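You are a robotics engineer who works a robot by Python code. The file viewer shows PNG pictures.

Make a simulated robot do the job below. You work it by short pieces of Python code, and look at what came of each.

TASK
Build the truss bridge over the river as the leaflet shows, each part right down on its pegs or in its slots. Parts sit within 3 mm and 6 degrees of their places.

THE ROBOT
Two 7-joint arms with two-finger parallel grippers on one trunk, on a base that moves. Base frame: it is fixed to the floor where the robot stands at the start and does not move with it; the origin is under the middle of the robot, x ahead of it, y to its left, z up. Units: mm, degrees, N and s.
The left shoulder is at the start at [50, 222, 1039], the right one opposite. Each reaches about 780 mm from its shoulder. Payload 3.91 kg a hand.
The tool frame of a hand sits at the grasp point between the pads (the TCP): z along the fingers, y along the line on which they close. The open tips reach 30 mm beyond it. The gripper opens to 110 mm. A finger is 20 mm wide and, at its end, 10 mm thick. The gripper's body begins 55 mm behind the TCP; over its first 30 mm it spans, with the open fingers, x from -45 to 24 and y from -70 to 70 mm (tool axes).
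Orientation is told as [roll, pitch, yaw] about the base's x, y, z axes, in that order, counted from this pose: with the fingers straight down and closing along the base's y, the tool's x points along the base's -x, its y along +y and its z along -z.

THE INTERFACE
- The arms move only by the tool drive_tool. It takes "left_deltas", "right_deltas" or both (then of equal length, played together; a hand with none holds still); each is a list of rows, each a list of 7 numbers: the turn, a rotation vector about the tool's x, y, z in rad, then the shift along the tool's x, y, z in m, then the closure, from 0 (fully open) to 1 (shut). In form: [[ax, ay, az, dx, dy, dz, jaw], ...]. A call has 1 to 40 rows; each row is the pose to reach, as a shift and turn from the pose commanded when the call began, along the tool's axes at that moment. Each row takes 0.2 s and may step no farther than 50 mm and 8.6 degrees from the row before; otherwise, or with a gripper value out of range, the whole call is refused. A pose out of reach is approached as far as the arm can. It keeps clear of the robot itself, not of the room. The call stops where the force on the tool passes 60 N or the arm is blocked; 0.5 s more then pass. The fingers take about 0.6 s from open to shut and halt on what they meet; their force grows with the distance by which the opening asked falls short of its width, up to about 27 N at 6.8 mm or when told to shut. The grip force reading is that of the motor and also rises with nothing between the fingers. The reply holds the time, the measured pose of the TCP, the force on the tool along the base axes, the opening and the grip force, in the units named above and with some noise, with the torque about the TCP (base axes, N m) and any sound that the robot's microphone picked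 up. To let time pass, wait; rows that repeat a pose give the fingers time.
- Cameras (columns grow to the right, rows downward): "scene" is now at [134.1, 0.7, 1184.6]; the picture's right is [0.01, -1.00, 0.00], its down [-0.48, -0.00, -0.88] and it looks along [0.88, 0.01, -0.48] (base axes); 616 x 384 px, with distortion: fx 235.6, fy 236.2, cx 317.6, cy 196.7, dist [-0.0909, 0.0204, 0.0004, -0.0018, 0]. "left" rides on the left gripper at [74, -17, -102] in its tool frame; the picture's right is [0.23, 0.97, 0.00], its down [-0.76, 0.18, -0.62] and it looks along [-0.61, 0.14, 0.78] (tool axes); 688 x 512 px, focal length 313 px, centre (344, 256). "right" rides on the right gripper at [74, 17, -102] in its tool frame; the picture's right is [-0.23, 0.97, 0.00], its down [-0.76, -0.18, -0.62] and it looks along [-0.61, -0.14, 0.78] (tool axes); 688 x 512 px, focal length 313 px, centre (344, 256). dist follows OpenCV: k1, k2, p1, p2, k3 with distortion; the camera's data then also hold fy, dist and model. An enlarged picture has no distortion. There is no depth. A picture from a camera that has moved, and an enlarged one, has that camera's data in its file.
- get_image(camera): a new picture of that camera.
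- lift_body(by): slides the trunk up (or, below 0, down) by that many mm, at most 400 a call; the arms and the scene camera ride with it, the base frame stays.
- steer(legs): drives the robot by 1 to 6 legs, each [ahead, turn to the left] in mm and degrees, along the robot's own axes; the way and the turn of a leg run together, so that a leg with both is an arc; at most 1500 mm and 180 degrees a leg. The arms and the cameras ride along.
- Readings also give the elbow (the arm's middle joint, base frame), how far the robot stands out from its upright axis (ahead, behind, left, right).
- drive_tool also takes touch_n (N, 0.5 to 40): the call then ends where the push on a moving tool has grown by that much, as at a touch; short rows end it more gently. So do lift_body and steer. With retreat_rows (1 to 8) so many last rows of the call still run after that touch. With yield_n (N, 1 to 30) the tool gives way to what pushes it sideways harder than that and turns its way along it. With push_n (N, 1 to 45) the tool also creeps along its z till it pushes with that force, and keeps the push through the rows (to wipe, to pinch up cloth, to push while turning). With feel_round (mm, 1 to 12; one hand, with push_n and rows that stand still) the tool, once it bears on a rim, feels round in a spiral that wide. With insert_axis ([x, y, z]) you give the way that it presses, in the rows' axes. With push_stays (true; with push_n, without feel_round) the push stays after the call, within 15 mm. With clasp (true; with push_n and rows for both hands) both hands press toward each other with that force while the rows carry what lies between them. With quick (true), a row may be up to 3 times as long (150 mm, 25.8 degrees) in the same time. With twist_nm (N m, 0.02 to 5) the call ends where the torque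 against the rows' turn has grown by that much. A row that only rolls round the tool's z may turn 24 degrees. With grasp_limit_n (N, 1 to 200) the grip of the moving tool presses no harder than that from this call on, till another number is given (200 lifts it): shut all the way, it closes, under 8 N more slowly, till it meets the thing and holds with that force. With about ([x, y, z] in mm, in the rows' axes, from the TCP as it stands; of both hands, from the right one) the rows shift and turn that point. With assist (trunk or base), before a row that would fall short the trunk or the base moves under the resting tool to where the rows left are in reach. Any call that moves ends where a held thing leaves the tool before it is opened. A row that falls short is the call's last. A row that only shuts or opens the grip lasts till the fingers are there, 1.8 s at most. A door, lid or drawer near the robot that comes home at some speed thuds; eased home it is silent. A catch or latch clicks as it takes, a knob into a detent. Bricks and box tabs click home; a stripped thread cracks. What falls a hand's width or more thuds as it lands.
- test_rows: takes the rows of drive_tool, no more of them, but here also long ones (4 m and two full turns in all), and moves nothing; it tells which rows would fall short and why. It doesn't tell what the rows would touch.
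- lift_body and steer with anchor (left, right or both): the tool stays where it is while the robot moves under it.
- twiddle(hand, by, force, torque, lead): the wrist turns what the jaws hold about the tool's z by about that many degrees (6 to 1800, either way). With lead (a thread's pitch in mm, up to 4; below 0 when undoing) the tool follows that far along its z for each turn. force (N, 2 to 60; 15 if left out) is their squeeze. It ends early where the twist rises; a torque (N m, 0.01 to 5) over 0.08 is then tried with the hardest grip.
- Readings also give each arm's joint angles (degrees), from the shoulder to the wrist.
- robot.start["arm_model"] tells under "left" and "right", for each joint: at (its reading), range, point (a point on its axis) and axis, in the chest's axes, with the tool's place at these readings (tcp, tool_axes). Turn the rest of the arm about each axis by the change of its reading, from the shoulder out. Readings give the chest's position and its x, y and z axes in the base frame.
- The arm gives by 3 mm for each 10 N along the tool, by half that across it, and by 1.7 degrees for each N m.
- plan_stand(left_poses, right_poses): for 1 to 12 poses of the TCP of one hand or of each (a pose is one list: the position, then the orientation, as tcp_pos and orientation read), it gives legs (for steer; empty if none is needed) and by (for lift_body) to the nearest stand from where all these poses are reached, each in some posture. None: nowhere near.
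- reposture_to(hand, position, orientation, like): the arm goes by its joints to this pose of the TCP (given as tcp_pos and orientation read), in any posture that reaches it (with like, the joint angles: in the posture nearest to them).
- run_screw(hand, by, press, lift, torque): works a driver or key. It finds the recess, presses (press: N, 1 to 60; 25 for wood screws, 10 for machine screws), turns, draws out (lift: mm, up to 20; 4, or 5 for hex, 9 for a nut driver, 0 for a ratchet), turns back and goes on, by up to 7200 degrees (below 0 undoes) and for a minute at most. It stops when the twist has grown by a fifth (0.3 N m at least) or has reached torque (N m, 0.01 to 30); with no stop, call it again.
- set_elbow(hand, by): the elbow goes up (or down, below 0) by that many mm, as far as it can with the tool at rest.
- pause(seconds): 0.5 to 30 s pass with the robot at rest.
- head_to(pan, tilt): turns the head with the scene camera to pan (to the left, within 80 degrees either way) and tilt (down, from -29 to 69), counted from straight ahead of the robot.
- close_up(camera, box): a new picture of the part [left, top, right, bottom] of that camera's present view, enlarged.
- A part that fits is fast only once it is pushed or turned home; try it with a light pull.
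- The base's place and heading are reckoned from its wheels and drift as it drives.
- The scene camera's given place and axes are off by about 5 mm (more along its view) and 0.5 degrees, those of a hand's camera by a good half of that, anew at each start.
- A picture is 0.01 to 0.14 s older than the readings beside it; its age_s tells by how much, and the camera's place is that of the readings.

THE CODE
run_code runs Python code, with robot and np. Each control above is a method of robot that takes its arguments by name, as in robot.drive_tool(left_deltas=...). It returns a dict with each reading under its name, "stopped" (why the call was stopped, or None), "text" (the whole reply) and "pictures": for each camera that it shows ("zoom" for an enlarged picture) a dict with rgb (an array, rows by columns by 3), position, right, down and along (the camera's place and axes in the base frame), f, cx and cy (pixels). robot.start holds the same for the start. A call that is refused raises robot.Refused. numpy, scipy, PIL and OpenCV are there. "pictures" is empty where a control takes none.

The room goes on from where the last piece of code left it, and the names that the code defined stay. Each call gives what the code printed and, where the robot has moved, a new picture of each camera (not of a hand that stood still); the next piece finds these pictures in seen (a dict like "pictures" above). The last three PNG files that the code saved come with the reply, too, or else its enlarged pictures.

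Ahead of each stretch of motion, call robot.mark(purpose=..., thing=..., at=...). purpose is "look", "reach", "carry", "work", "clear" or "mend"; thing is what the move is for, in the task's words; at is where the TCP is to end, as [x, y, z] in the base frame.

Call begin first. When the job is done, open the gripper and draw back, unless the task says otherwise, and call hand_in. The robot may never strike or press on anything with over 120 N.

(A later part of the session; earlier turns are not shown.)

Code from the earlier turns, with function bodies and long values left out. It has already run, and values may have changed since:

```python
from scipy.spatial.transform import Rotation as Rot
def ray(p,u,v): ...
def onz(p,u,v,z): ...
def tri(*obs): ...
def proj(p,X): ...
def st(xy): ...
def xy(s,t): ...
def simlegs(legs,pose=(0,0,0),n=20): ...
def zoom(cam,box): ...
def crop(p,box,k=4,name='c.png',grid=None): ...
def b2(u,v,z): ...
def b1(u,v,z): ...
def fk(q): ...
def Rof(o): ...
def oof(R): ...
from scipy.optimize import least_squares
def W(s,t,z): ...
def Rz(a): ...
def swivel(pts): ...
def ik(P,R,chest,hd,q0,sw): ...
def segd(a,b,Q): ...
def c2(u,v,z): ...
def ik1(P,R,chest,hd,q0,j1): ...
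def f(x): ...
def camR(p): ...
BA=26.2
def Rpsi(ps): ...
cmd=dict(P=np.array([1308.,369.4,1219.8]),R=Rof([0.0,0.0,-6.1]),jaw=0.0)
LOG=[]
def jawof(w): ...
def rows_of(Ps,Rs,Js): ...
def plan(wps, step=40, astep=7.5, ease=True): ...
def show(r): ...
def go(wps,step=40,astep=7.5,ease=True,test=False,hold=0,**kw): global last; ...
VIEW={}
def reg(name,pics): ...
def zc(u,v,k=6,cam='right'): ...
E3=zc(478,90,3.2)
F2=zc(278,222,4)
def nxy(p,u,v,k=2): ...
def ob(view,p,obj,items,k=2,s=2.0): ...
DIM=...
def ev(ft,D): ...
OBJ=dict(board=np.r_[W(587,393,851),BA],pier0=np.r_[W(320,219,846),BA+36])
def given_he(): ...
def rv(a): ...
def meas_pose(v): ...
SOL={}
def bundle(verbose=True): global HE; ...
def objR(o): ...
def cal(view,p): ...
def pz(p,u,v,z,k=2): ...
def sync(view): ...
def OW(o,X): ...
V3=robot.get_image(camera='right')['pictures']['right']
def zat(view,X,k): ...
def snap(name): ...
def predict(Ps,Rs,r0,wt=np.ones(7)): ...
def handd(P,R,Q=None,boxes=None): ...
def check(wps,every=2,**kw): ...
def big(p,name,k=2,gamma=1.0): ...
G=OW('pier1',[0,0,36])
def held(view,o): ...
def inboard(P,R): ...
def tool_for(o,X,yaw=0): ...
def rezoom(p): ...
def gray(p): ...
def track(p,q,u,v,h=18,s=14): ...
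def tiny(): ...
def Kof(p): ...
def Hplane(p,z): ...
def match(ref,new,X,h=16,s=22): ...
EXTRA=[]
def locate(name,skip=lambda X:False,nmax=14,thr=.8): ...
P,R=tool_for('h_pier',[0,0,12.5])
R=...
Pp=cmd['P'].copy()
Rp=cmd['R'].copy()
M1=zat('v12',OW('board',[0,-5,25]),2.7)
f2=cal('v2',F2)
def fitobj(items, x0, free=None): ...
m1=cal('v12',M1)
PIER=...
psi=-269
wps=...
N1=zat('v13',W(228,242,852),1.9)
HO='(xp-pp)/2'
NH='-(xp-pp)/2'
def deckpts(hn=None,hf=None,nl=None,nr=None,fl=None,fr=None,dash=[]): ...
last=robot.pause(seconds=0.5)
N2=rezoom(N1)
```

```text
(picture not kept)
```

```python
def T4(P,R): T=np.eye(4);T[:3,:3]=R;T[:3,3]=P;return T
E=np.eye(4)
for v in ('v9','v10','v12'):
    c=VIEW[v]['cmd']; E=E@T4(c['P'],c['R'])@np.linalg.inv(T4(*SOL['T'][v]))
Tt=E@T4(cmd['P'],cmd['R']); print(Tt[:3,3]-cmd['P'],oof(Tt[:3,:3]))
cmd.update(P=Tt[:3,3].copy(),R=Tt[:3,:3].copy())
def rel(view,P,R,gr=0.7):
    Pm,Rm=SOL['T'][view] if view in SOL['T'] else meas_pose(VIEW[view]); c=VIEW[view]['cmd']
    return c['P']+P-Pm, Rot.from_rotvec(gr*Rot.from_matrix(c['R']@Rm.T).as_rotvec()).as_matrix()@R
G=OW('deck2',[0,0,0]); G[2]=844.3+30+0.8; psi=OBJ['deck2'][3]-BA
P,R=rel('v13',G,Rpsi(psi))
r=go([(P+[0,0,12],R,jawof(68)),(P+[0,0,4],R,jawof(66))],step=16)
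snap('v15')
P,R=rel('v15',G,Rpsi(psi))
r=go([(P+[0,0,-1.5],R,jawof(66))],step=1.2,ease=False,touch_n=2)
```

```text
Traceback (most recent call last):
  File "code43", line 5, in <module>
    c=VIEW[v]['cmd']; E=E@T4(c['P'],c['R'])@np.linalg.inv(T4(*SOL['T'][v]))
                                                              ~~~~~~~~^^^
KeyError: 'v9'
at 46 s; pictures: none, as the robot has not moved
```

```python
for v,x in dict(v9=[.18,.46,-.37,0,.01,.03],v10=[.5,.18,.36,-.02,-.03,.03],v12=[-.91,.44,.49,.03,.08,-.01]).items():
    P,R=meas_pose(VIEW[v]); SOL['T'][v]=(P+x[:3],rv(x[3:])@R)
E=np.eye(4)
for v in ('v9','v10','v12'):
    c=VIEW[v]['cmd']; E=E@T4(c['P'],c['R'])@np.linalg.inv(T4(*SOL['T'][v]))
Tt=E@T4(cmd['P'],cmd['R']); print(Tt[:3,3]-cmd['P'],oof(Tt[:3,:3]))
cmd.update(P=Tt[:3,3].copy(),R=Tt[:3,:3].copy())
SOL['T']['v12']=(SOL['T']['v12'][0]+[-.15,-.1,0],SOL['T']['v12'][1])
_bundle=bundle
def bundle(verbose=True):
    old=dict(SOL['T']); _bundle(verbose); SOL['T']={**old,**SOL['T']}
def rel(view,P,R,gr=0.7):
    Pm,Rm=SOL['T'][view] if view in SOL['T'] else meas_pose(VIEW[view]); c=VIEW[view]['cmd']
    return c['P']+P-Pm, Rot.from_rotvec(gr*Rot.from_matrix(c['R']@Rm.T).as_rotvec()).as_matrix()@R
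VIEW['v13']['cmd']=dict(cmd)
G=OW('deck2',[0,0,0]); G[2]=844.3+30+0.8; psi=OBJ['deck2'][3]-BA
P,R=rel('v13',G,Rpsi(psi)); print(P-G)
r=go([(P+[0,0,12],R,jawof(68)),(P+[0,0,4],R,jawof(66))],step=16)
snap('v15')
P,R=rel('v15',G,Rpsi(psi))
r=go([(P+[0,0,-1.2],R,jawof(66))],step=1.2,ease=False,touch_n=2)
```

```text
[ 0.23  1.34 -1.12] [ -0.13  -0.2  117.09]
[ 0.42 -0.22  2.9 ]
stop: None | t 47.4 | tcp [228.47 229.22] 881.0 ori [0.2, 0.2, 117.3] psi 91.1 | err [ 0.89 -0.68 -1.  ] | F [-0.3, 0.5, 0.9] T [0.0, 0.03, -0.02] | w 67.5 0.0
   q [100.6, 136.2, -121.1, 87.3, -97.4, 66.1, 11.4] elbow [192.37 -31.73] 1189.7 chest [845.5, 642.8, 1236.9] forearm-leaflet 196
    ["right joints allow a turn about the tool's z of: [160.0, -180.0]"]
stop: None | t 49.2 | tcp [225.51 228.44] 873.5 ori [-0.2, -0.3, 117.2] psi 91.0 | err [-0.44 -2.26 -1.5 ] | F [0.4, 0.6, -0.2] T [-0.04, 0.0, -0.01] | w 67.5 0.0
   q [101.2, 136.1, -122.3, 86.3, -96.9, 65.5, 10.7] elbow [192.62 -27.7 ] 1186.8 chest [845.5, 642.7, 1236.9] forearm-leaflet 200
    ["right joints allow a turn about the tool's z of: [160.0, -180.0]"]
at 49 s; pictures: scene, right
```

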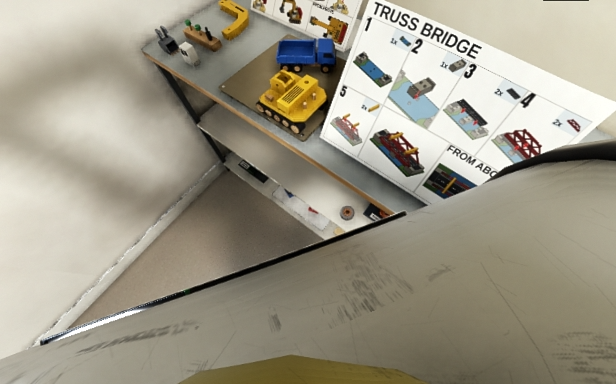

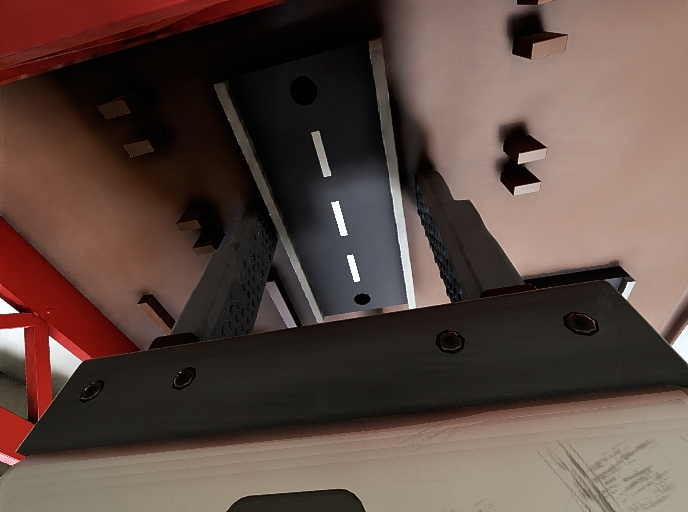

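```python
r=go([(cmd['P']+[0.6,0.5,-2.5],cmd['R'],jawof(66))],step=0.9,ease=False,touch_n=1.8)
print(r['text'])
```

```text
stop: stopped in row 3 (right hand): the force on the tool changed by as much as was asked; the commanded pose now lies on the row's line, as far along as the tool got | t 50.4 | tcp [227.97 227.3 ] 874.2 ori [-0.2, -0.3, 117.2] psi 91.0 | err [ 0.66 -0.66  1.7 ] | F [-0.2, -1.4, 0.0] T [0.01, -0.02, 0.0] | w 67.5 0.2
   q [101.1, 136.2, -122.3, 86.6, -97.0, 65.4, 10.9] elbow [192.62 -27.7 ] 1186.8 chest [845.5, 642.8, 1236.9] forearm-leaflet 198
    ["right joints allow a turn about the tool's z of: [160.0, -180.0]", "stopped in row 3 (right hand): the force on the tool changed by as much as was asked; the commanded pose now lies on the row's line, as far along as the tool got"]
time: 50.4
left_tcp_pos: [1116.5, 711.9, 1303.2]
left_orientation: [-0.1, 0.0, -6.0]
left_wrist_force: [0.1, 0.8, 0.3]
left_torque: [-0.03, -0.01, 0.0]
left_width: 110.0
left_grasp_force: 0.0
left_joint angles: [123.4, 32.4, -70.7, 113.6, 133.3, -108.7, 93.8]
left_elbow: [1148.6, 978.4, 1386.7]
right_tcp_pos: [798.9, 4.7, 874.2]
right_orientation: [-0.2, -0.3, 117.2]
right_wrist_force: [-0.2, -1.4, 0.0]
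right_torque: [0.01, -0.02, 0.0]
right_width: 67.5
right_grasp_force: 0.2
right_joint angles: [101.1, 136.2, -122.3, 86.6, -97.0, 65.4, 10.9]
right_elbow: [654.6, 217.9, 1186.8]
right joints allow a turn about the tool's z of: [160.0, -180.0]
trunk travel left (down, up): [-479.0, 4.0]
robot x, y, heading: [844.3, 640.9, -5.9]
stands out: [329.0, 293.0, 431.0, 736.0]
chest position: [845.5, 642.8, 1236.9]
chest axes: [[0.9944, -0.1061, 0.0], [0.1061, 0.9944, 0.0], [0.0, 0.0, 1.0]]
head pan, tilt: [-20.0, 66.1]
stopped in row 3 (right hand): the force on the tool changed by as much as was asked; the commanded pose now lies on the row's line, as far along as the tool got
at 50 s; pictures: scene
```

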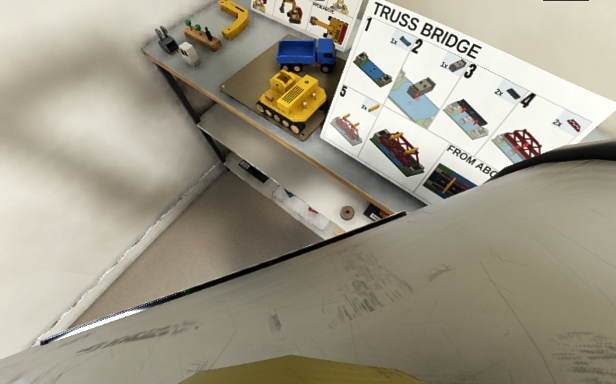

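```python
cmd['P']=np.array([797.9,5.1,874.0])
Pg=cmd['P'].copy(); Rg=cmd['R'].copy()
r=go([(Pg+[0,0,.5],Rg,1)],ease=False)
snap('v16'); O1=zc(335,180,1.7); VIEW['v16']['pics'].append(O1)
robot.mark(purpose='carry',thing='the first deck',at=list(OW('board',[63,0,58.5])))
r=go([(Pg+[0,0,30],Rg,1)],step=10)
snap('v17'); O2=rezoom(O1); VIEW['v17']['pics'].append(O2)
for uv in [(290,105),(322,210),(352,320),(375,405),(390,458)]: print(track(O1,O2,*uv,h=30))
big(O2,'a.png',gamma=.75)
```

```text
stop: None | t 51.3 | tcp [226.05 228.7 ] 874.9 ori [-0.2, -0.3, 117.2] psi 91.0 | err [-0.1 -2.5  0.4] | F [-0.1, 0.2, 0.3] T [0.03, 0.01, 0.0] | w 55.4 26.9
   q [101.1, 136.0, -122.3, 86.4, -96.9, 65.4, 10.8] elbow [192.62 -27.7 ] 1186.8 chest [845.5, 642.7, 1236.9] forearm-leaflet 200
    ["right joints allow a turn about the tool's z of: [160.0, -180.0]"]
stop: None | t 52.4 | tcp [228.51 229.13] 904.0 ori [-0.2, -0.3, 117.2] psi 91.0 | err [ 2.3 -1.8  0. ] | F [-1.0, 0.4, -0.3] T [-0.03, -0.01, 0.03] | w 55.4 26.5
   q [96.9, 136.9, -116.6, 89.6, -95.0, 68.3, 11.5] elbow [189.7  -37.17] 1202.6 chest [845.5, 642.8, 1236.9] forearm-leaflet 196
    ["right joints allow a turn about the tool's z of: [160.0, -180.0]"]
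[-0.4   0.23  0.94]
[-0.05  0.16  1.  ]
[-0.    0.01  1.  ]
[-0.  0.  1.]
[-0.51  1.41  0.55]
at 52 s; pictures: scene, right, a.png
```

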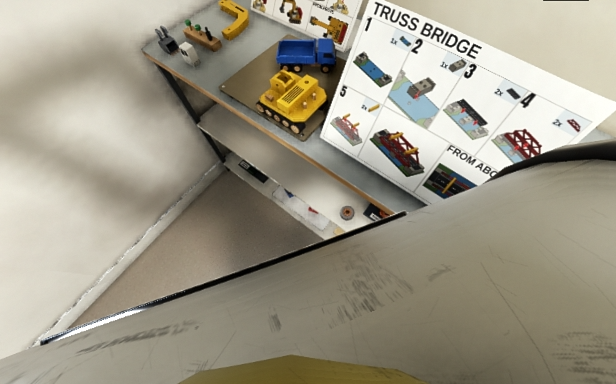

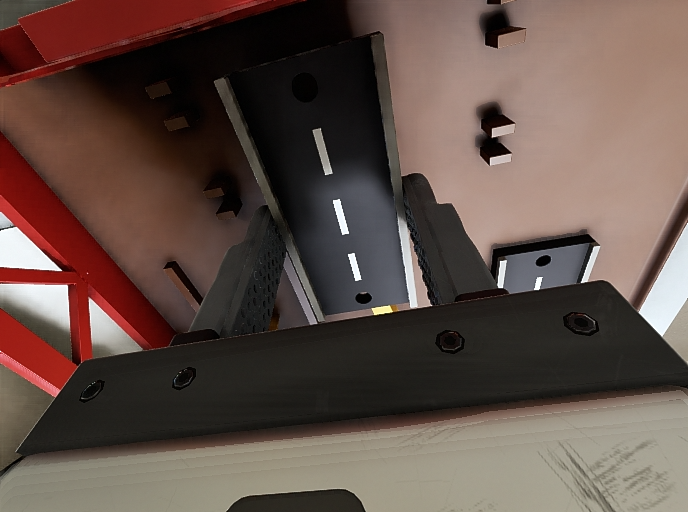

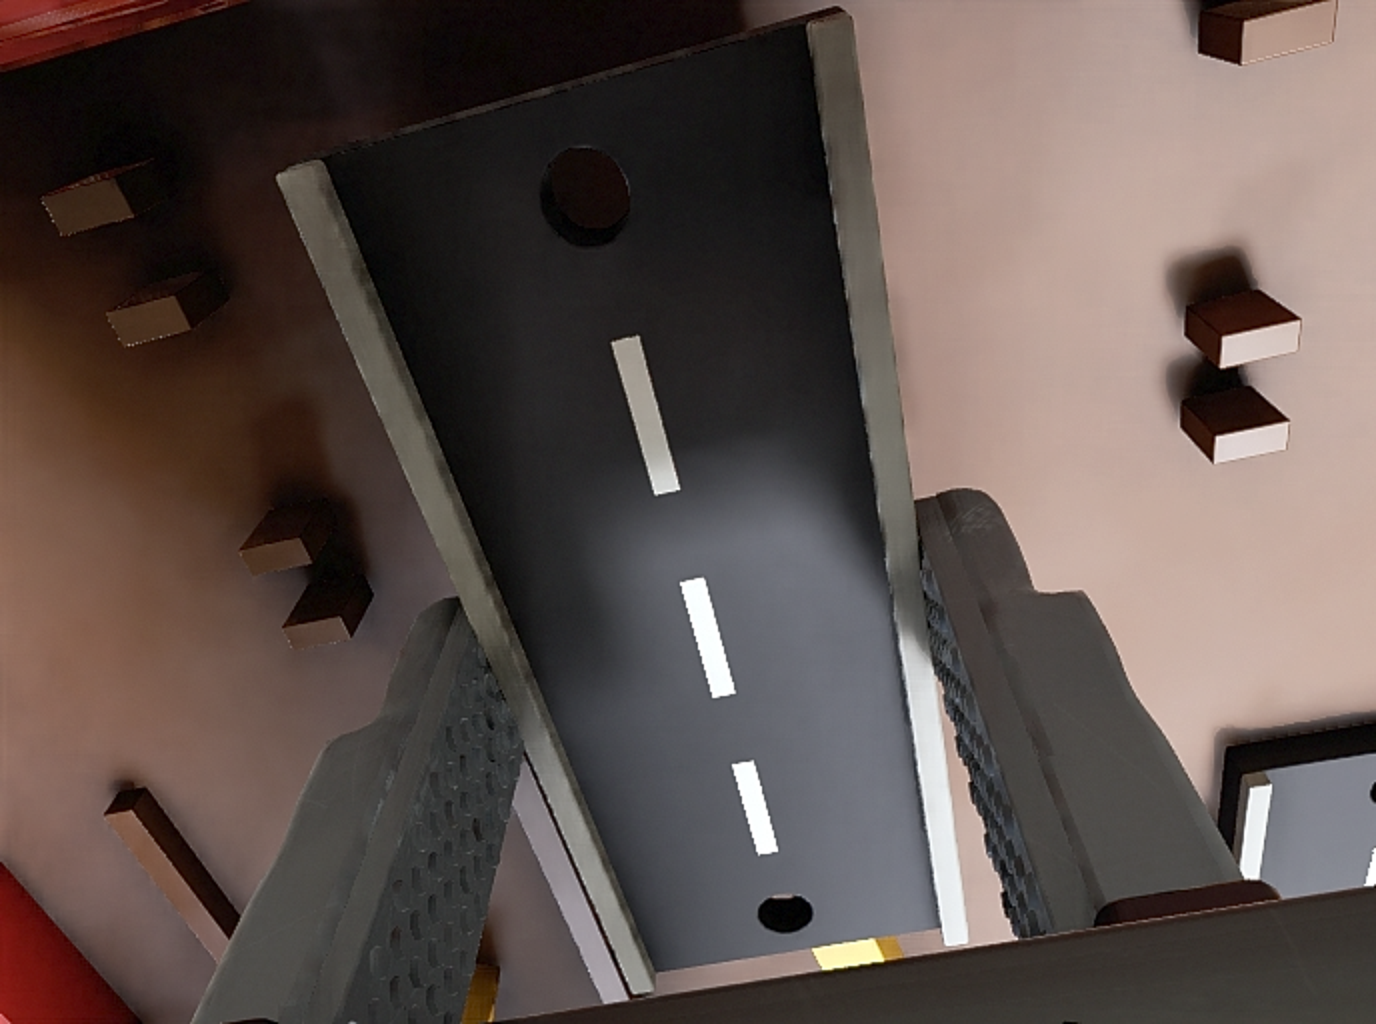

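```python
OBJ['h_deck2']=np.array([0,0,-30.5,0,0,0.])
ob('v17',O2,'h_deck2',deckpts((586,197),(785,914),(275,172),(853,14),(631,996),(968,944),[(625,339),(668,492),(692,580),(724,695),(743,763),(768,853)]),s=2.5)
bundle(False); print(OBJ['h_deck2'],{k:round(DIM[k],1) for k in ('dz','dr','dl','dw')})
P,R=tool_for('h_deck2',[62.8,0.2,28+18],180); print(oof(R))
wps=[(W(229,226,965),Rg,1),(W(300,295,978),Rpsi(-250),1),(W(420,370,982),Rpsi(-222),1),(W(590,392,962),Rpsi(-188),1),(P,R,1)]
check(wps,every=4,step=26); go(wps,test=True,step=26)
r=go(wps,step=26,hold=1)
locate('v18',skip=lambda X:abs(X[0])<1)
print(inboard(*held('v18','h_deck2')))
O3=rezoom(O1)
for uv in [(322,210),(352,320),(375,405)]: print(track(O2,O3,*uv,h=30))
big(O3,'a.png',gamma=.75)
```

```text
rms 0.48 HE [-2.45  1.1   5.15 -0.07  0.   -0.02] sd [0.35 0.23 0.53 0.05 0.06 0.07] th [ 71.48  17.83 -97.02]
  bad ('v1', 'board', ('-xo', 'wa', 'H2-.3')) [-1.97  1.2 ]
[ -0.56   0.06 -29.78  -0.14   0.05   0.1 ] {'dz': np.float64(7.5), 'dr': np.float64(11.4), 'dl': np.float64(62.2), 'dw': np.float64(27.9)}
[  -0.05   -0.1  -155.28]
[227. 226.] 921.0 [  95.  138. -114.   92.  -94.   70.   12.] elbow [186. -41.] 1210.0 upper/fore/hand [300. 196. 125.]
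[256. 254.] 974.0 [  91.  134. -104.   93.  -91.   77.    7.] elbow [191. -20.] 1229.0 upper/fore/hand [295. 182. 103.]
[341. 327.] 980.0 [  93.  116. -104.   84.  -90.   79.   -4.] elbow [234.  65.] 1226.0 upper/fore/hand [241. 145.  77.]
[428. 372.] 982.0 [  94.  100. -106.   75.  -88.   78.  -17.] elbow [291. 124.] 1229.0 upper/fore/hand [184. 120.  99.]
[527. 388.] 973.0 [  93.   84. -108.   69.  -84.   76.  -28.] elbow [358. 164.] 1233.0 upper/fore/hand [137. 107. 117.]
[621. 393.] 948.0 [  87.   68. -109.   57.  -79.   72.  -40.] elbow [440. 186.] 1224.0 upper/fore/hand [111. 100. 138.]
[653. 393.] 926.0 [  83.   61. -108.   50.  -77.   70.  -44.] elbow [475. 187.] 1212.0 upper/fore/hand [ 98.  87. 151.]
min [98. 87. 77.]
23 every row is in reach
stop: None | t 57.5 | tcp [653.04 394.23] 923.8 ori [0.1, 0.2, -155.5] psi -181.7 | err [ 0.83 -0.91 -1.87] | F [0.1, -0.1, -0.3] T [0.01, 0.01, -0.01] | w 55.4 27.0
   q [82.2, 61.2, -106.6, 50.1, -77.4, 69.5, -43.4] elbow [473.73 186.96] 1210.6 chest [845.3, 642.6, 1237.3] forearm-leaflet 86
    ["right joints allow a turn about the tool's z of: [220.0, -120.0]"]
locate v18 [-0.54  0.44  0.54  0.02  0.   -0.05] res px [0.3 7.3 0.3]
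(array([63.54, -0.63, 44.87]), array([  0.14,   0.33, 179.74]))
[ 0.01 -0.08  0.98]
[ 0.   -0.08  0.99]
[0.   0.03 0.99]
at 58 s; pictures: scene, right, a.png
```

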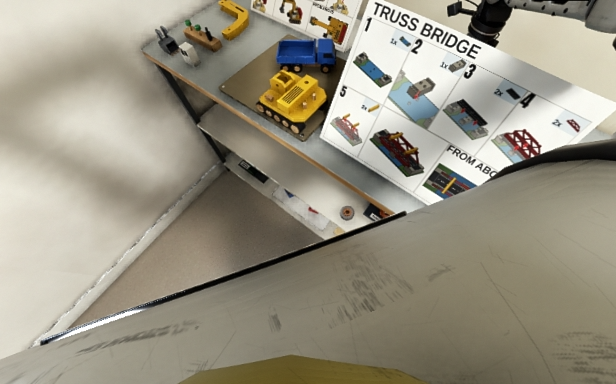

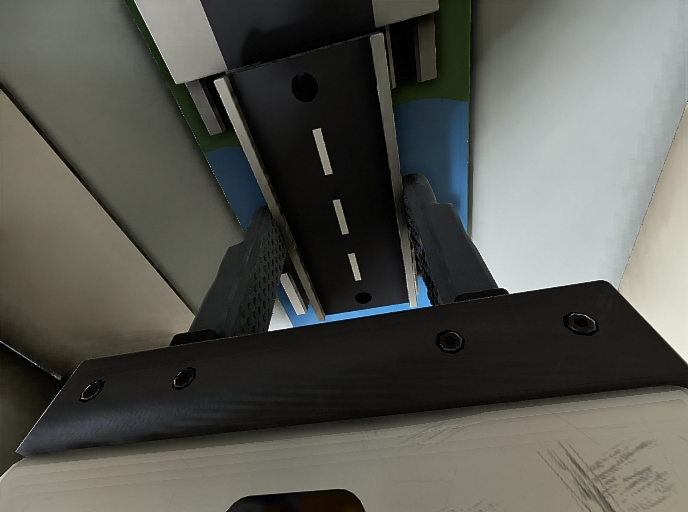

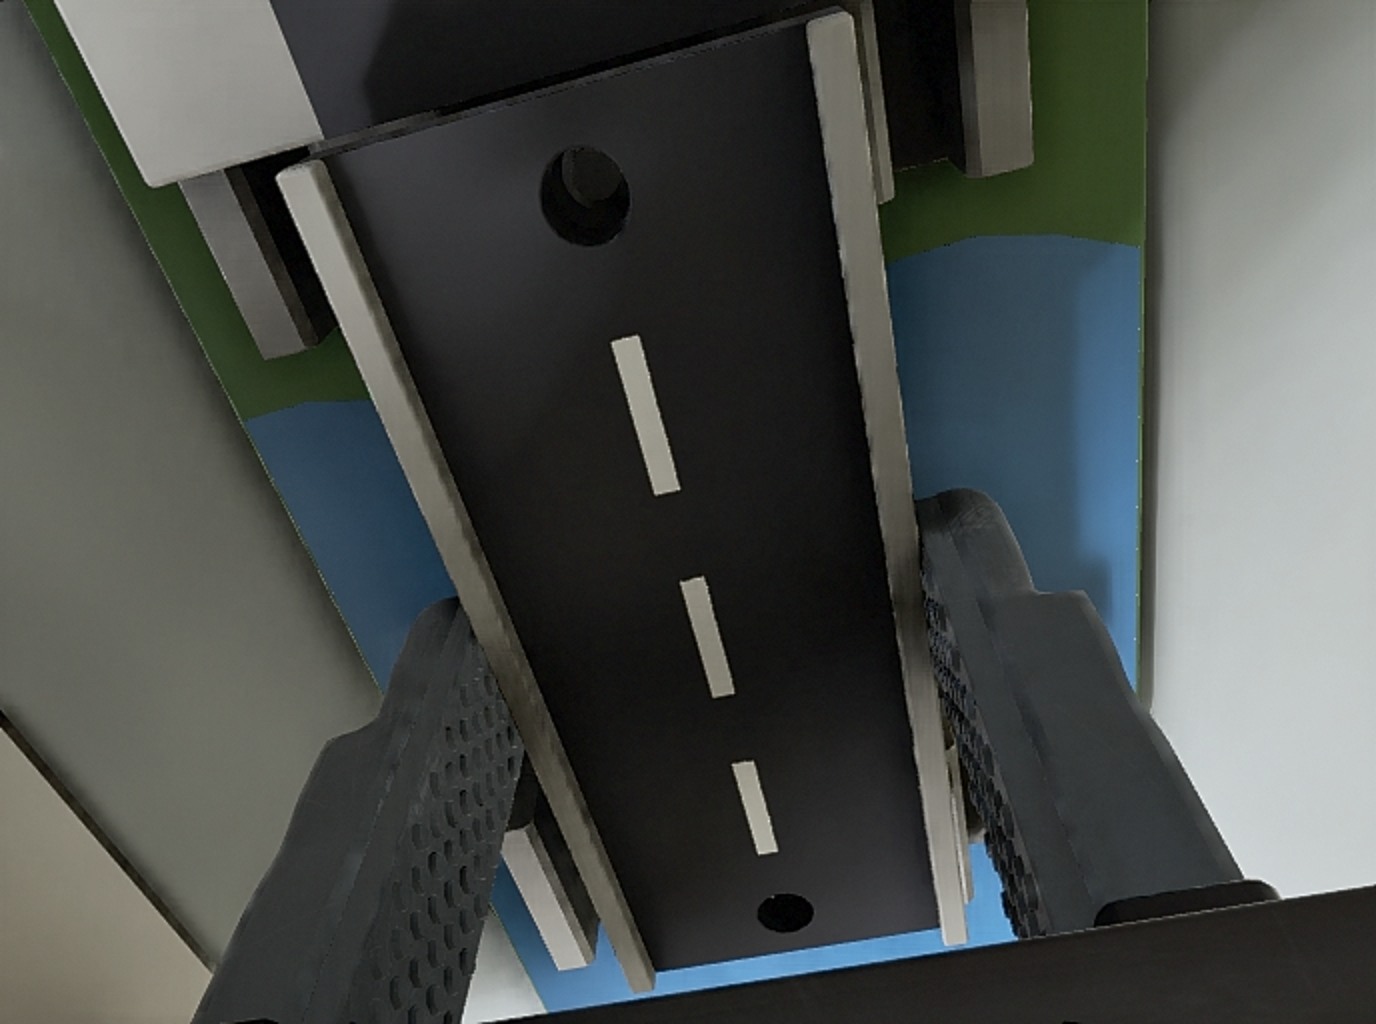

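```python
VIEW['v18']['pics'].append(O3)
ob('v18',O3,'board',[(('xp',0,'Hp'),(591,173)),(('xi','wr','H2'),(324,140)),(('xl','wa','H1'),(264,360)),(('xl','-wa','H1'),(1033,165)),(('xi','wa','H2-.3'),(149,189)),(('-pw-.4','wa+.4','H1'),(557,971))],s=2.5)
bundle(False); print(inboard(*held('v18','h_deck2')))
def addextra(view,p,uvs,z,k=2):
    for u,v in uvs:
        X=inboard(onz(cal(view,p),u/k,v/k,OBJ['board'][2]+z),np.eye(3))[0]; EXTRA.append((view,X)); print(X)
addextra('v18',O3,[(247,420),(1139,246)],0)
print(inboard(onz(cal('v1',E3),348/2,213/2,OBJ['board'][2]),np.eye(3))[0])
```

```text
rms 0.48 HE [-2.53  1.06  5.18 -0.08  0.01 -0.01] sd [0.33 0.23 0.52 0.05 0.06 0.07] th [ 71.45  17.81 -97.01]
  bad ('v1', 'board', ('-xo', 'wa', 'H2-.3')) [-1.97  1.16]
(array([63.57, -0.82, 44.59]), array([  0.15,   0.34, 179.83]))
[90.4  70.48  0.  ]
[ 84.04 -71.     0.  ]
[90.33 70.9   0.  ]
at 58 s; pictures: none, as the robot has not moved
```

```python
vn=[18]
def nv(): vn[0]+=1; return f'v{vn[0]}'
def cv(): return f'v{vn[0]}'
def go(wps,step=40,astep=7.5,ease=True,test=False,hold=0,**kw):
    global last
    Ps,Rs,Js=plan(wps,step,astep,ease); rows=rows_of(Ps,Rs,Js); rows+= [rows[-1]]*hold
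    if test: print(len(rows),robot.test_rows(right_deltas=rows)['text']); return Ps,Rs
    P0_=cmd['P'].copy(); off=np.array(last['right_tcp_pos'])-P0_
    r=robot.drive_tool(right_deltas=rows,**kw); last=r; LOG.append(r)
    cmd.update(P=Ps[-1],R=Rs[-1],jaw=float(Js[-1]))
    if r['stopped']:
        m=np.array(r['right_tcp_pos'],float)
        if "row's line" in r['stopped']:
            Q=np.vstack([P0_,Ps]); Q=np.vstack([np.linspace(a,b,30) for a,b in zip(Q[:-1],Q[1:])]); i=np.linalg.norm(Q-m,axis=1).argmin(); cmd.update(P=Q[i],R=Rs[i//30])
        else: cmd.update(P=m,R=Rof(r['right_orientation']))
    show(r); return r
sk=lambda X:abs(X[0])<1 or (abs(X[1])<20 and X[0]<100)
tg=[62.85,0.2]
P,R=rel('v18',*tool_for('h_deck2',tg+[38.5],180)); r=go([(P,R,1)],step=3,ease=False,hold=1)
locate(nv(),skip=sk); e=inboard(*held(cv(),'h_deck2')); print(e); tiny()
if np.abs(e[0][:2]-tg).max()<0.9:
    P1,R=rel(cv(),*tool_for('h_deck2',tg+[36.5],180),gr=1); P1[:2]=.6*P1[:2]+.4*cmd['P'][:2]; R=cmd['R']
    r=go([(P1,R,1),(P1+[0,0,-10.5],R,1)],step=1.8,ease=False,touch_n=5)
    locate(nv(),skip=sk); print(inboard(*held(cv(),'h_deck2')))
O4=rezoom(O1); big(O4,'a.png',gamma=.7)
for uv in [(322,210),(352,320),(375,405)]: print(track(O2,O4,*uv,h=30))
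```

```text
stop: None | t 58.6 | tcp [654.33 393.41] 919.1 ori [0.0, -0.4, -154.8] psi -181.0 | err [ 2.52 -0.24 -0.49] | F [-0.8, 0.0, -1.1] T [-0.03, 0.01, -0.02] | w 55.4 27.4
   q [81.5, 60.5, -106.6, 49.2, -77.3, 69.5, -44.1] elbow [479.02 190.01] 1207.1 chest [845.5, 642.7, 1237.3] forearm-leaflet 83
    ["right joints allow a turn about the tool's z of: [220.0, -120.0]"]
locate v19 [-0.56  0.46  0.14  0.   -0.02 -0.14] res px [0.7 0.1 0.3 0.2 0.1 0.2 5.8]
(array([63.41, -0.14, 39.67]), array([   0.03,   -0.28, -179.67]))
stop: stopped in row 8 (right hand): the force on the tool changed by as much as was asked; the commanded pose now lies on the row's line, as far along as the tool got | t 60.9 | tcp [651.83 393.52] 909.0 ori [0.0, -0.2, -155.3] psi -181.5 | err [ 0.78 -1.44 -0.  ] | F [1.2, 0.3, -0.2] T [0.03, 0.01, -0.01] | w 55.4 27.2
   q [79.7, 59.8, -106.3, 47.9, -76.5, 68.2, -44.7] elbow [477.92 185.01] 1202.3 chest [845.5, 642.8, 1237.3] forearm-leaflet 77
    ["right joints allow a turn about the tool's z of: [220.0, -120.0]", "stopped in row 8 (right hand): the force on the tool changed by as much as was asked; the commanded pose now lies on the row's line, as far along as the tool got"]
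locate v20 [ 0.31  0.66 -0.72  0.02 -0.02  0.03] res px [0.2 0.5 0.8 0.1 0.6]
(array([62.78,  0.02, 28.94]), array([   0.04,   -0.11, -179.89]))
[1.1  3.61 0.98]
[ 0.01 -0.06  0.99]
[0.02 0.04 0.99]
at 61 s; pictures: scene, right, t.png, a.png
```

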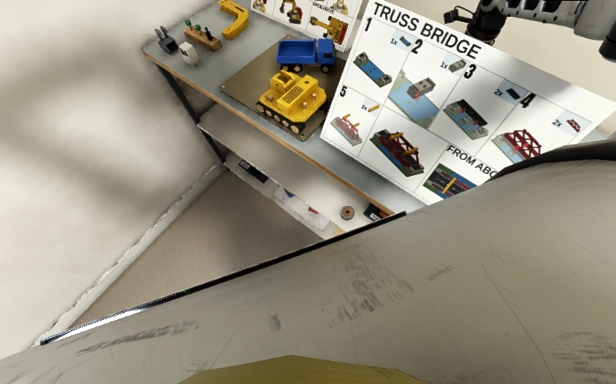

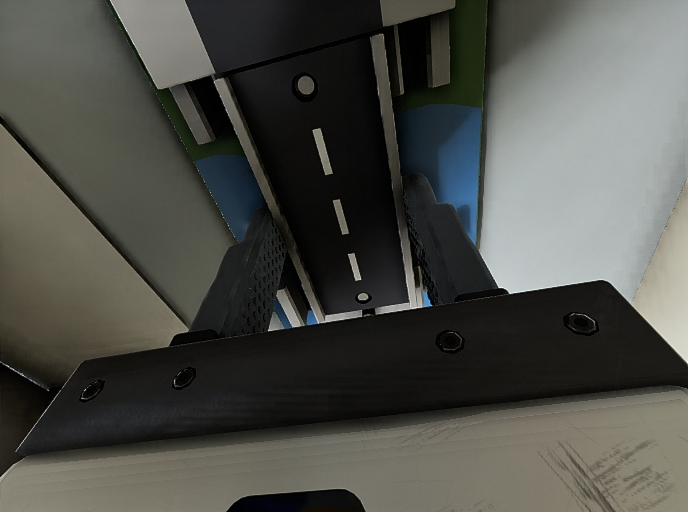

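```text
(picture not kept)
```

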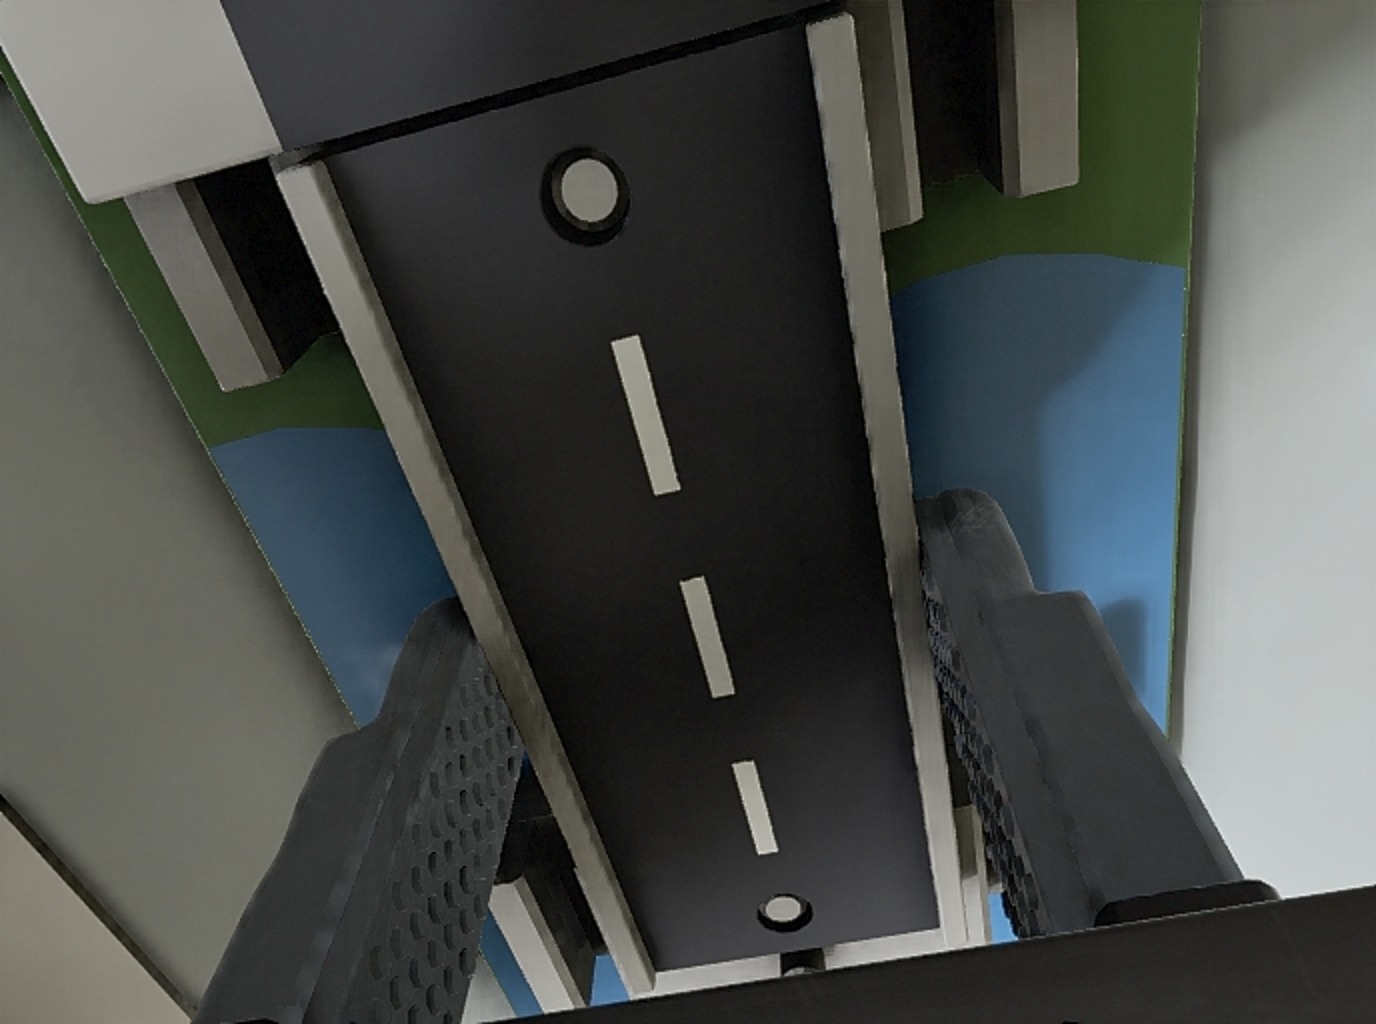

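```python
Pp=cmd['P'].copy(); Rp=cmd['R'].copy()
robot.mark(purpose='clear',thing='the first deck',at=list(Pp+[0,0,40]))
r=go([(Pp+[0,0,-.8],Rp,jawof(70))],ease=False)
print(pz(cal('v17',VIEW['v17']['pics'][0]),543,261,852,1))
psi=-270.5
wps=[(Pp+[0,0,35],Rp,jawof(70)),(W(580,390,975),Rpsi(-192),jawof(70)),(W(410,360,990),Rpsi(-222),jawof(70)),(W(270,255,988),Rpsi(-250),jawof(70)),(W(140,120,955),Rpsi(-268),jawof(70)),(W(115,99,915),Rpsi(psi),jawof(70))]
check(wps,every=4); go(wps,test=True)
```

```text
stop: None | t 61.5 | tcp [650.7  392.18] 907.4 ori [0.0, -0.2, -155.3] psi -181.5 | err [-0.82 -0.74 -0.8 ] | F [-0.4, 0.0, -0.5] T [-0.01, -0.02, -0.03] | w 70.3 0.1
   q [79.5, 59.8, -106.3, 47.9, -76.5, 68.1, -44.7] elbow [478.76 183.75] 1199.8 chest [845.5, 642.8, 1237.3] forearm-leaflet 74
    ["right joints allow a turn about the tool's z of: [220.0, -120.0]"]
[117.24 153.96]
[652. 392.] 930.0 [  83.   62. -106.   51.  -78.   71.  -43.] elbow [472. 187.] 1213.0 upper/fore/hand [ 99.  88. 148.]
[519. 384.] 983.0 [  93.   87. -106.   71.  -85.   78.  -26.] elbow [347. 159.] 1234.0 upper/fore/hand [143. 110. 111.]
[371. 342.] 990.0 [  94.  111. -103.   82.  -90.   81.  -11.] elbow [249.  84.] 1227.0 upper/fore/hand [224. 137.  75.]
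[250. 237.] 987.0 [  91.  138. -101.   97.  -92.   80.   -0.] elbow [185. -40.] 1229.0 upper/fore/hand [304. 187. 105.]
[144. 124.] 957.0 [  56.  145. -122.   98.  -56.   40.  -17.] elbow [208. -60.] 1360.0 upper/fore/hand [324. 286. 203.]
[115.  99.] 915.0 [  64.  144. -131.   92.  -57.   37.  -20.] elbow [194. -67.] 1328.0 upper/fore/hand [324. 314. 233.]
min [99. 88. 69.]
19 every row is in reach
at 62 s; pictures: scene, right
```

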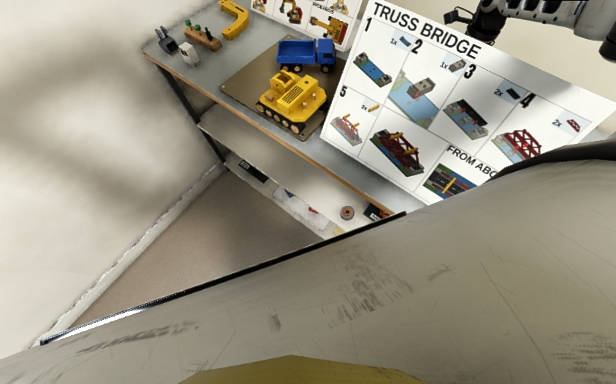

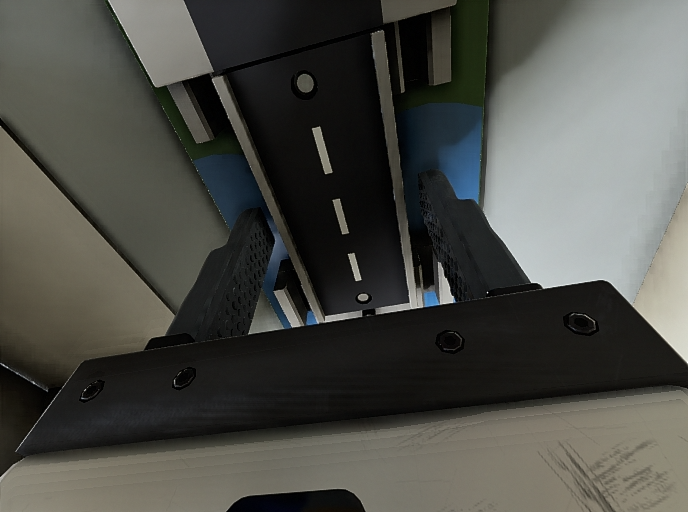

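```python
wps=[(Pp+[0,0,35],Rp,jawof(70)),(W(580,390,975),Rpsi(-192),jawof(70)),(W(410,360,992),Rpsi(-222),jawof(70)),(W(245,270,990),Rpsi(-250),jawof(70)),(W(140,155,960),Rpsi(-267),jawof(70)),(W(117,101,912),Rpsi(psi),jawof(70))]
go(wps,test=True)
robot.mark(purpose='reach',thing='the second deck',at=list(W(117,101,875)))
r=go(wps,hold=1); snap(nv())
Q1=zat(cv(),W(117,116,852),1.8); big(Q1,'a.png',gamma=.8); print(cv())
```

```text
19 every row is in reach
stop: None | t 65.8 | tcp [114.78 101.5 ] 909.7 ori [-0.2, -0.1, 116.0] psi 89.8 | err [-1.77 -1.43 -2.3 ] | F [0.2, 0.8, -0.4] T [-0.01, 0.03, -0.04] | w 70.3 0.0
   q [69.1, 146.7, -129.7, 90.9, -63.9, 41.3, -16.5] elbow [189.55 -81.93] 1310.7 chest [846.1, 644.2, 1237.4] forearm-leaflet 314
    ["right joints allow a turn about the tool's z of: [270.0, -150.0]"]
v21
at 66 s; pictures: scene, right, a.png
```

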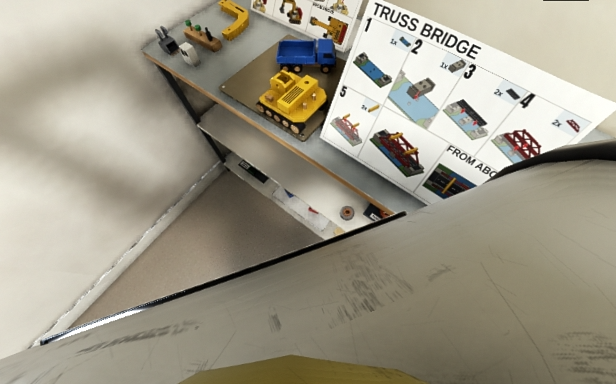

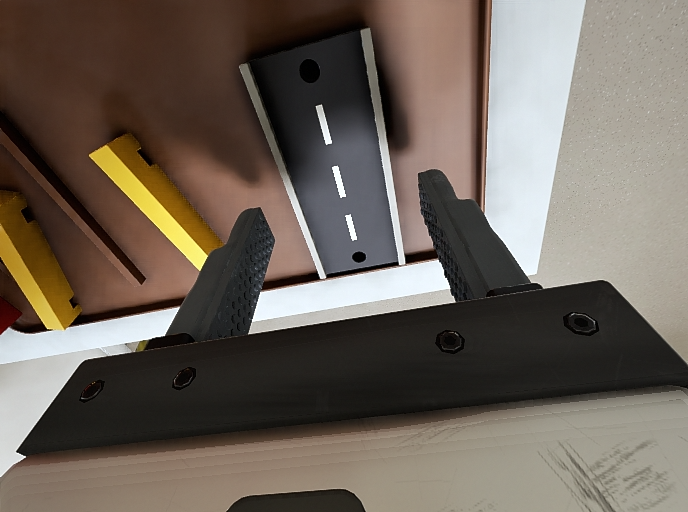

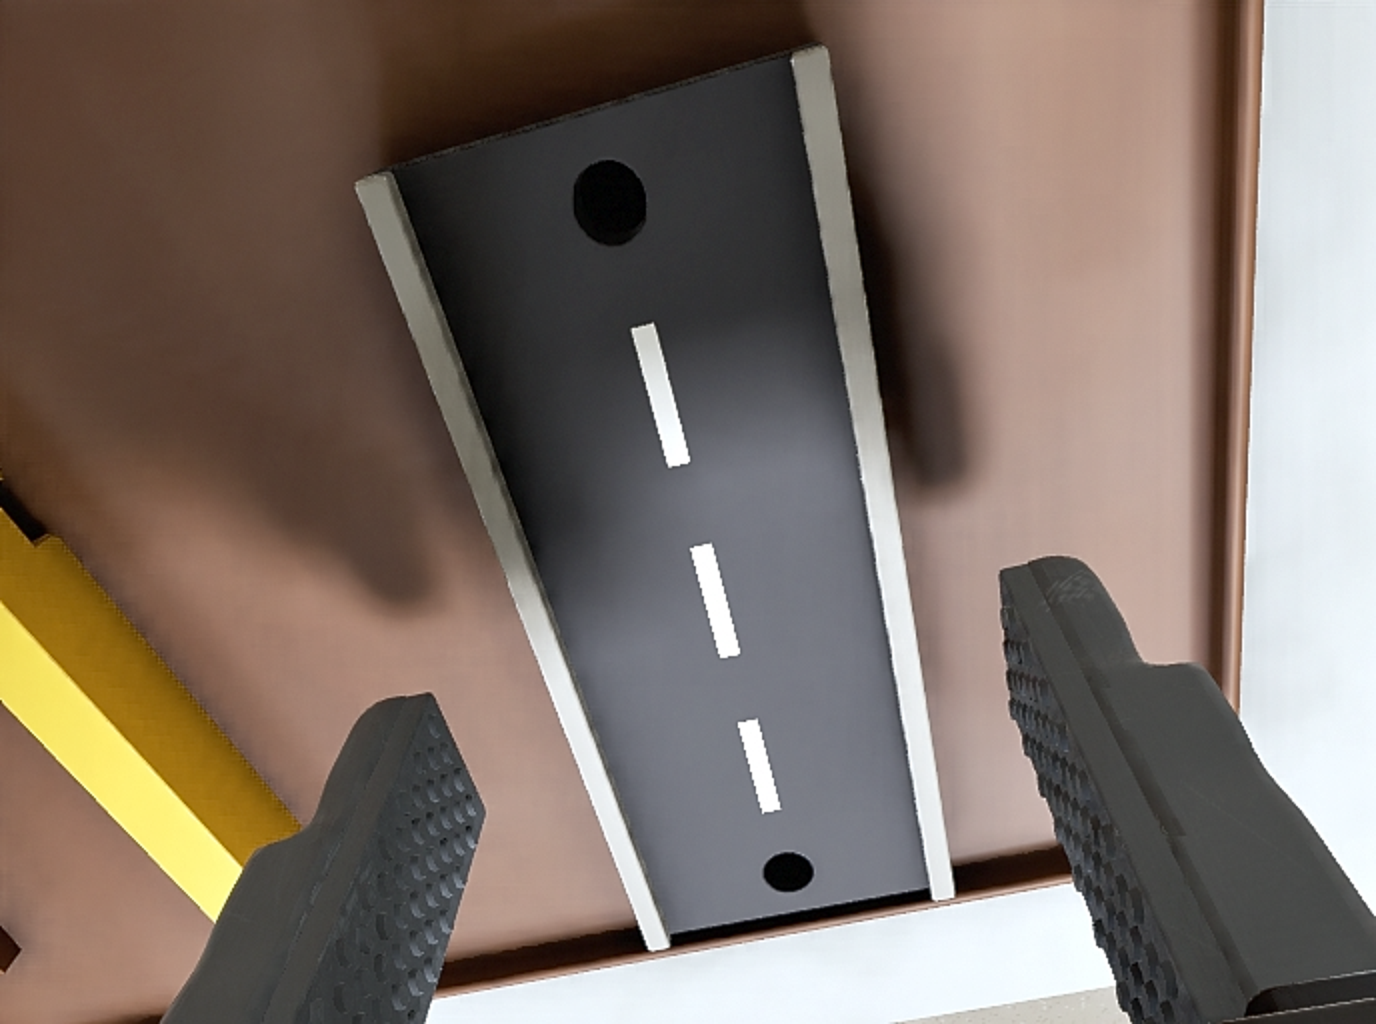

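```python
q1=cal('v21',Q1); Q2=zc(115,230,2.2); VIEW['v21']['pics'].append(Q2)
D=fitobj([(q1,a,b) for a,b in deckpts((610,203),(788,872),(354,182),(829,46),(648,951),(956,897),[(643,326),(679,464),(701,546),(729,656),(749,721),(771,811)])],np.r_[W(117,101,844),BA+90])
print(st(D),D[2],D[3]-BA)
G=np.r_[D[:2],D[2]+30.3]; P,R=rel('v21',G,Rpsi(D[3]-BA))
r=go([(P+[0,0,4],R,jawof(66))],step=14)
snap(nv()); P,_=rel(cv(),G,R); P[:2]=(P[:2]+cmd['P'][:2])/2
r=go([(P+[0,0,-1.5],R,jawof(66))],step=1.2,ease=False,touch_n=2)
Pg=cmd['P'].copy(); Rg=cmd['R'].copy()
r=go([(Pg+[0,0,.4],Rg,1)],ease=False)
snap(nv()); O5=rezoom(O1); VIEW[cv()]['pics'].append(O5); big(O5,'a.png',gamma=.75); print(cv())
```

```text
fit res [1.1 0.6 1.  0.7 1.  1.6 0.3 0.7 0.3 1.4 1.4 0.6]
[116.51 101.57] 843.7384993171867 89.93335650922344
stop: None | t 66.8 | tcp [117.96 103.18] 877.8 ori [-0.2, -0.1, 116.0] psi 89.8 | err [ 0.37 -1.64 -2.31] | F [0.8, 0.9, 0.1] T [-0.01, 0.02, 0.04] | w 67.7 0.1
   q [70.4, 140.9, -136.5, 87.8, -59.1, 35.2, -18.5] elbow [188.06 -56.47] 1298.8 chest [846.1, 644.2, 1237.3] forearm-leaflet 306
    ["right joints allow a turn about the tool's z of: [270.0, -160.0]"]
stop: None | t 68.0 | tcp [116.93 102.79] 874.6 ori [-0.1, -0.1, 116.1] psi 89.9 | err [ 0.21 -2.26  0.21] | F [0.9, -0.9, 2.4] T [-0.03, 0.02, 0.01] | w 67.4 0.1
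   q [71.1, 140.5, -137.4, 87.2, -59.1, 34.7, -18.6] elbow [185.85 -51.54] 1293.9 chest [846.2, 644.3, 1237.5] forearm-leaflet 307
    ["right joints allow a turn about the tool's z of: [270.0, -160.0]"]
stop: None | t 69.0 | tcp [116.12 101.72] 874.0 ori [-0.1, 0.0, 116.1] psi 89.9 | err [-0.99 -1.66 -0.79] | F [0.8, -0.4, -0.1] T [-0.02, 0.0, -0.02] | w 55.4 27.4
   q [70.9, 140.5, -137.5, 87.5, -59.3, 34.4, -18.4] elbow [190.35 -55.01] 1295.7 chest [846.2, 644.3, 1237.4] forearm-leaflet 307
    ["right joints allow a turn about the tool's z of: [270.0, -160.0]"]
v23
at 69 s; pictures: scene, right, a.png
```

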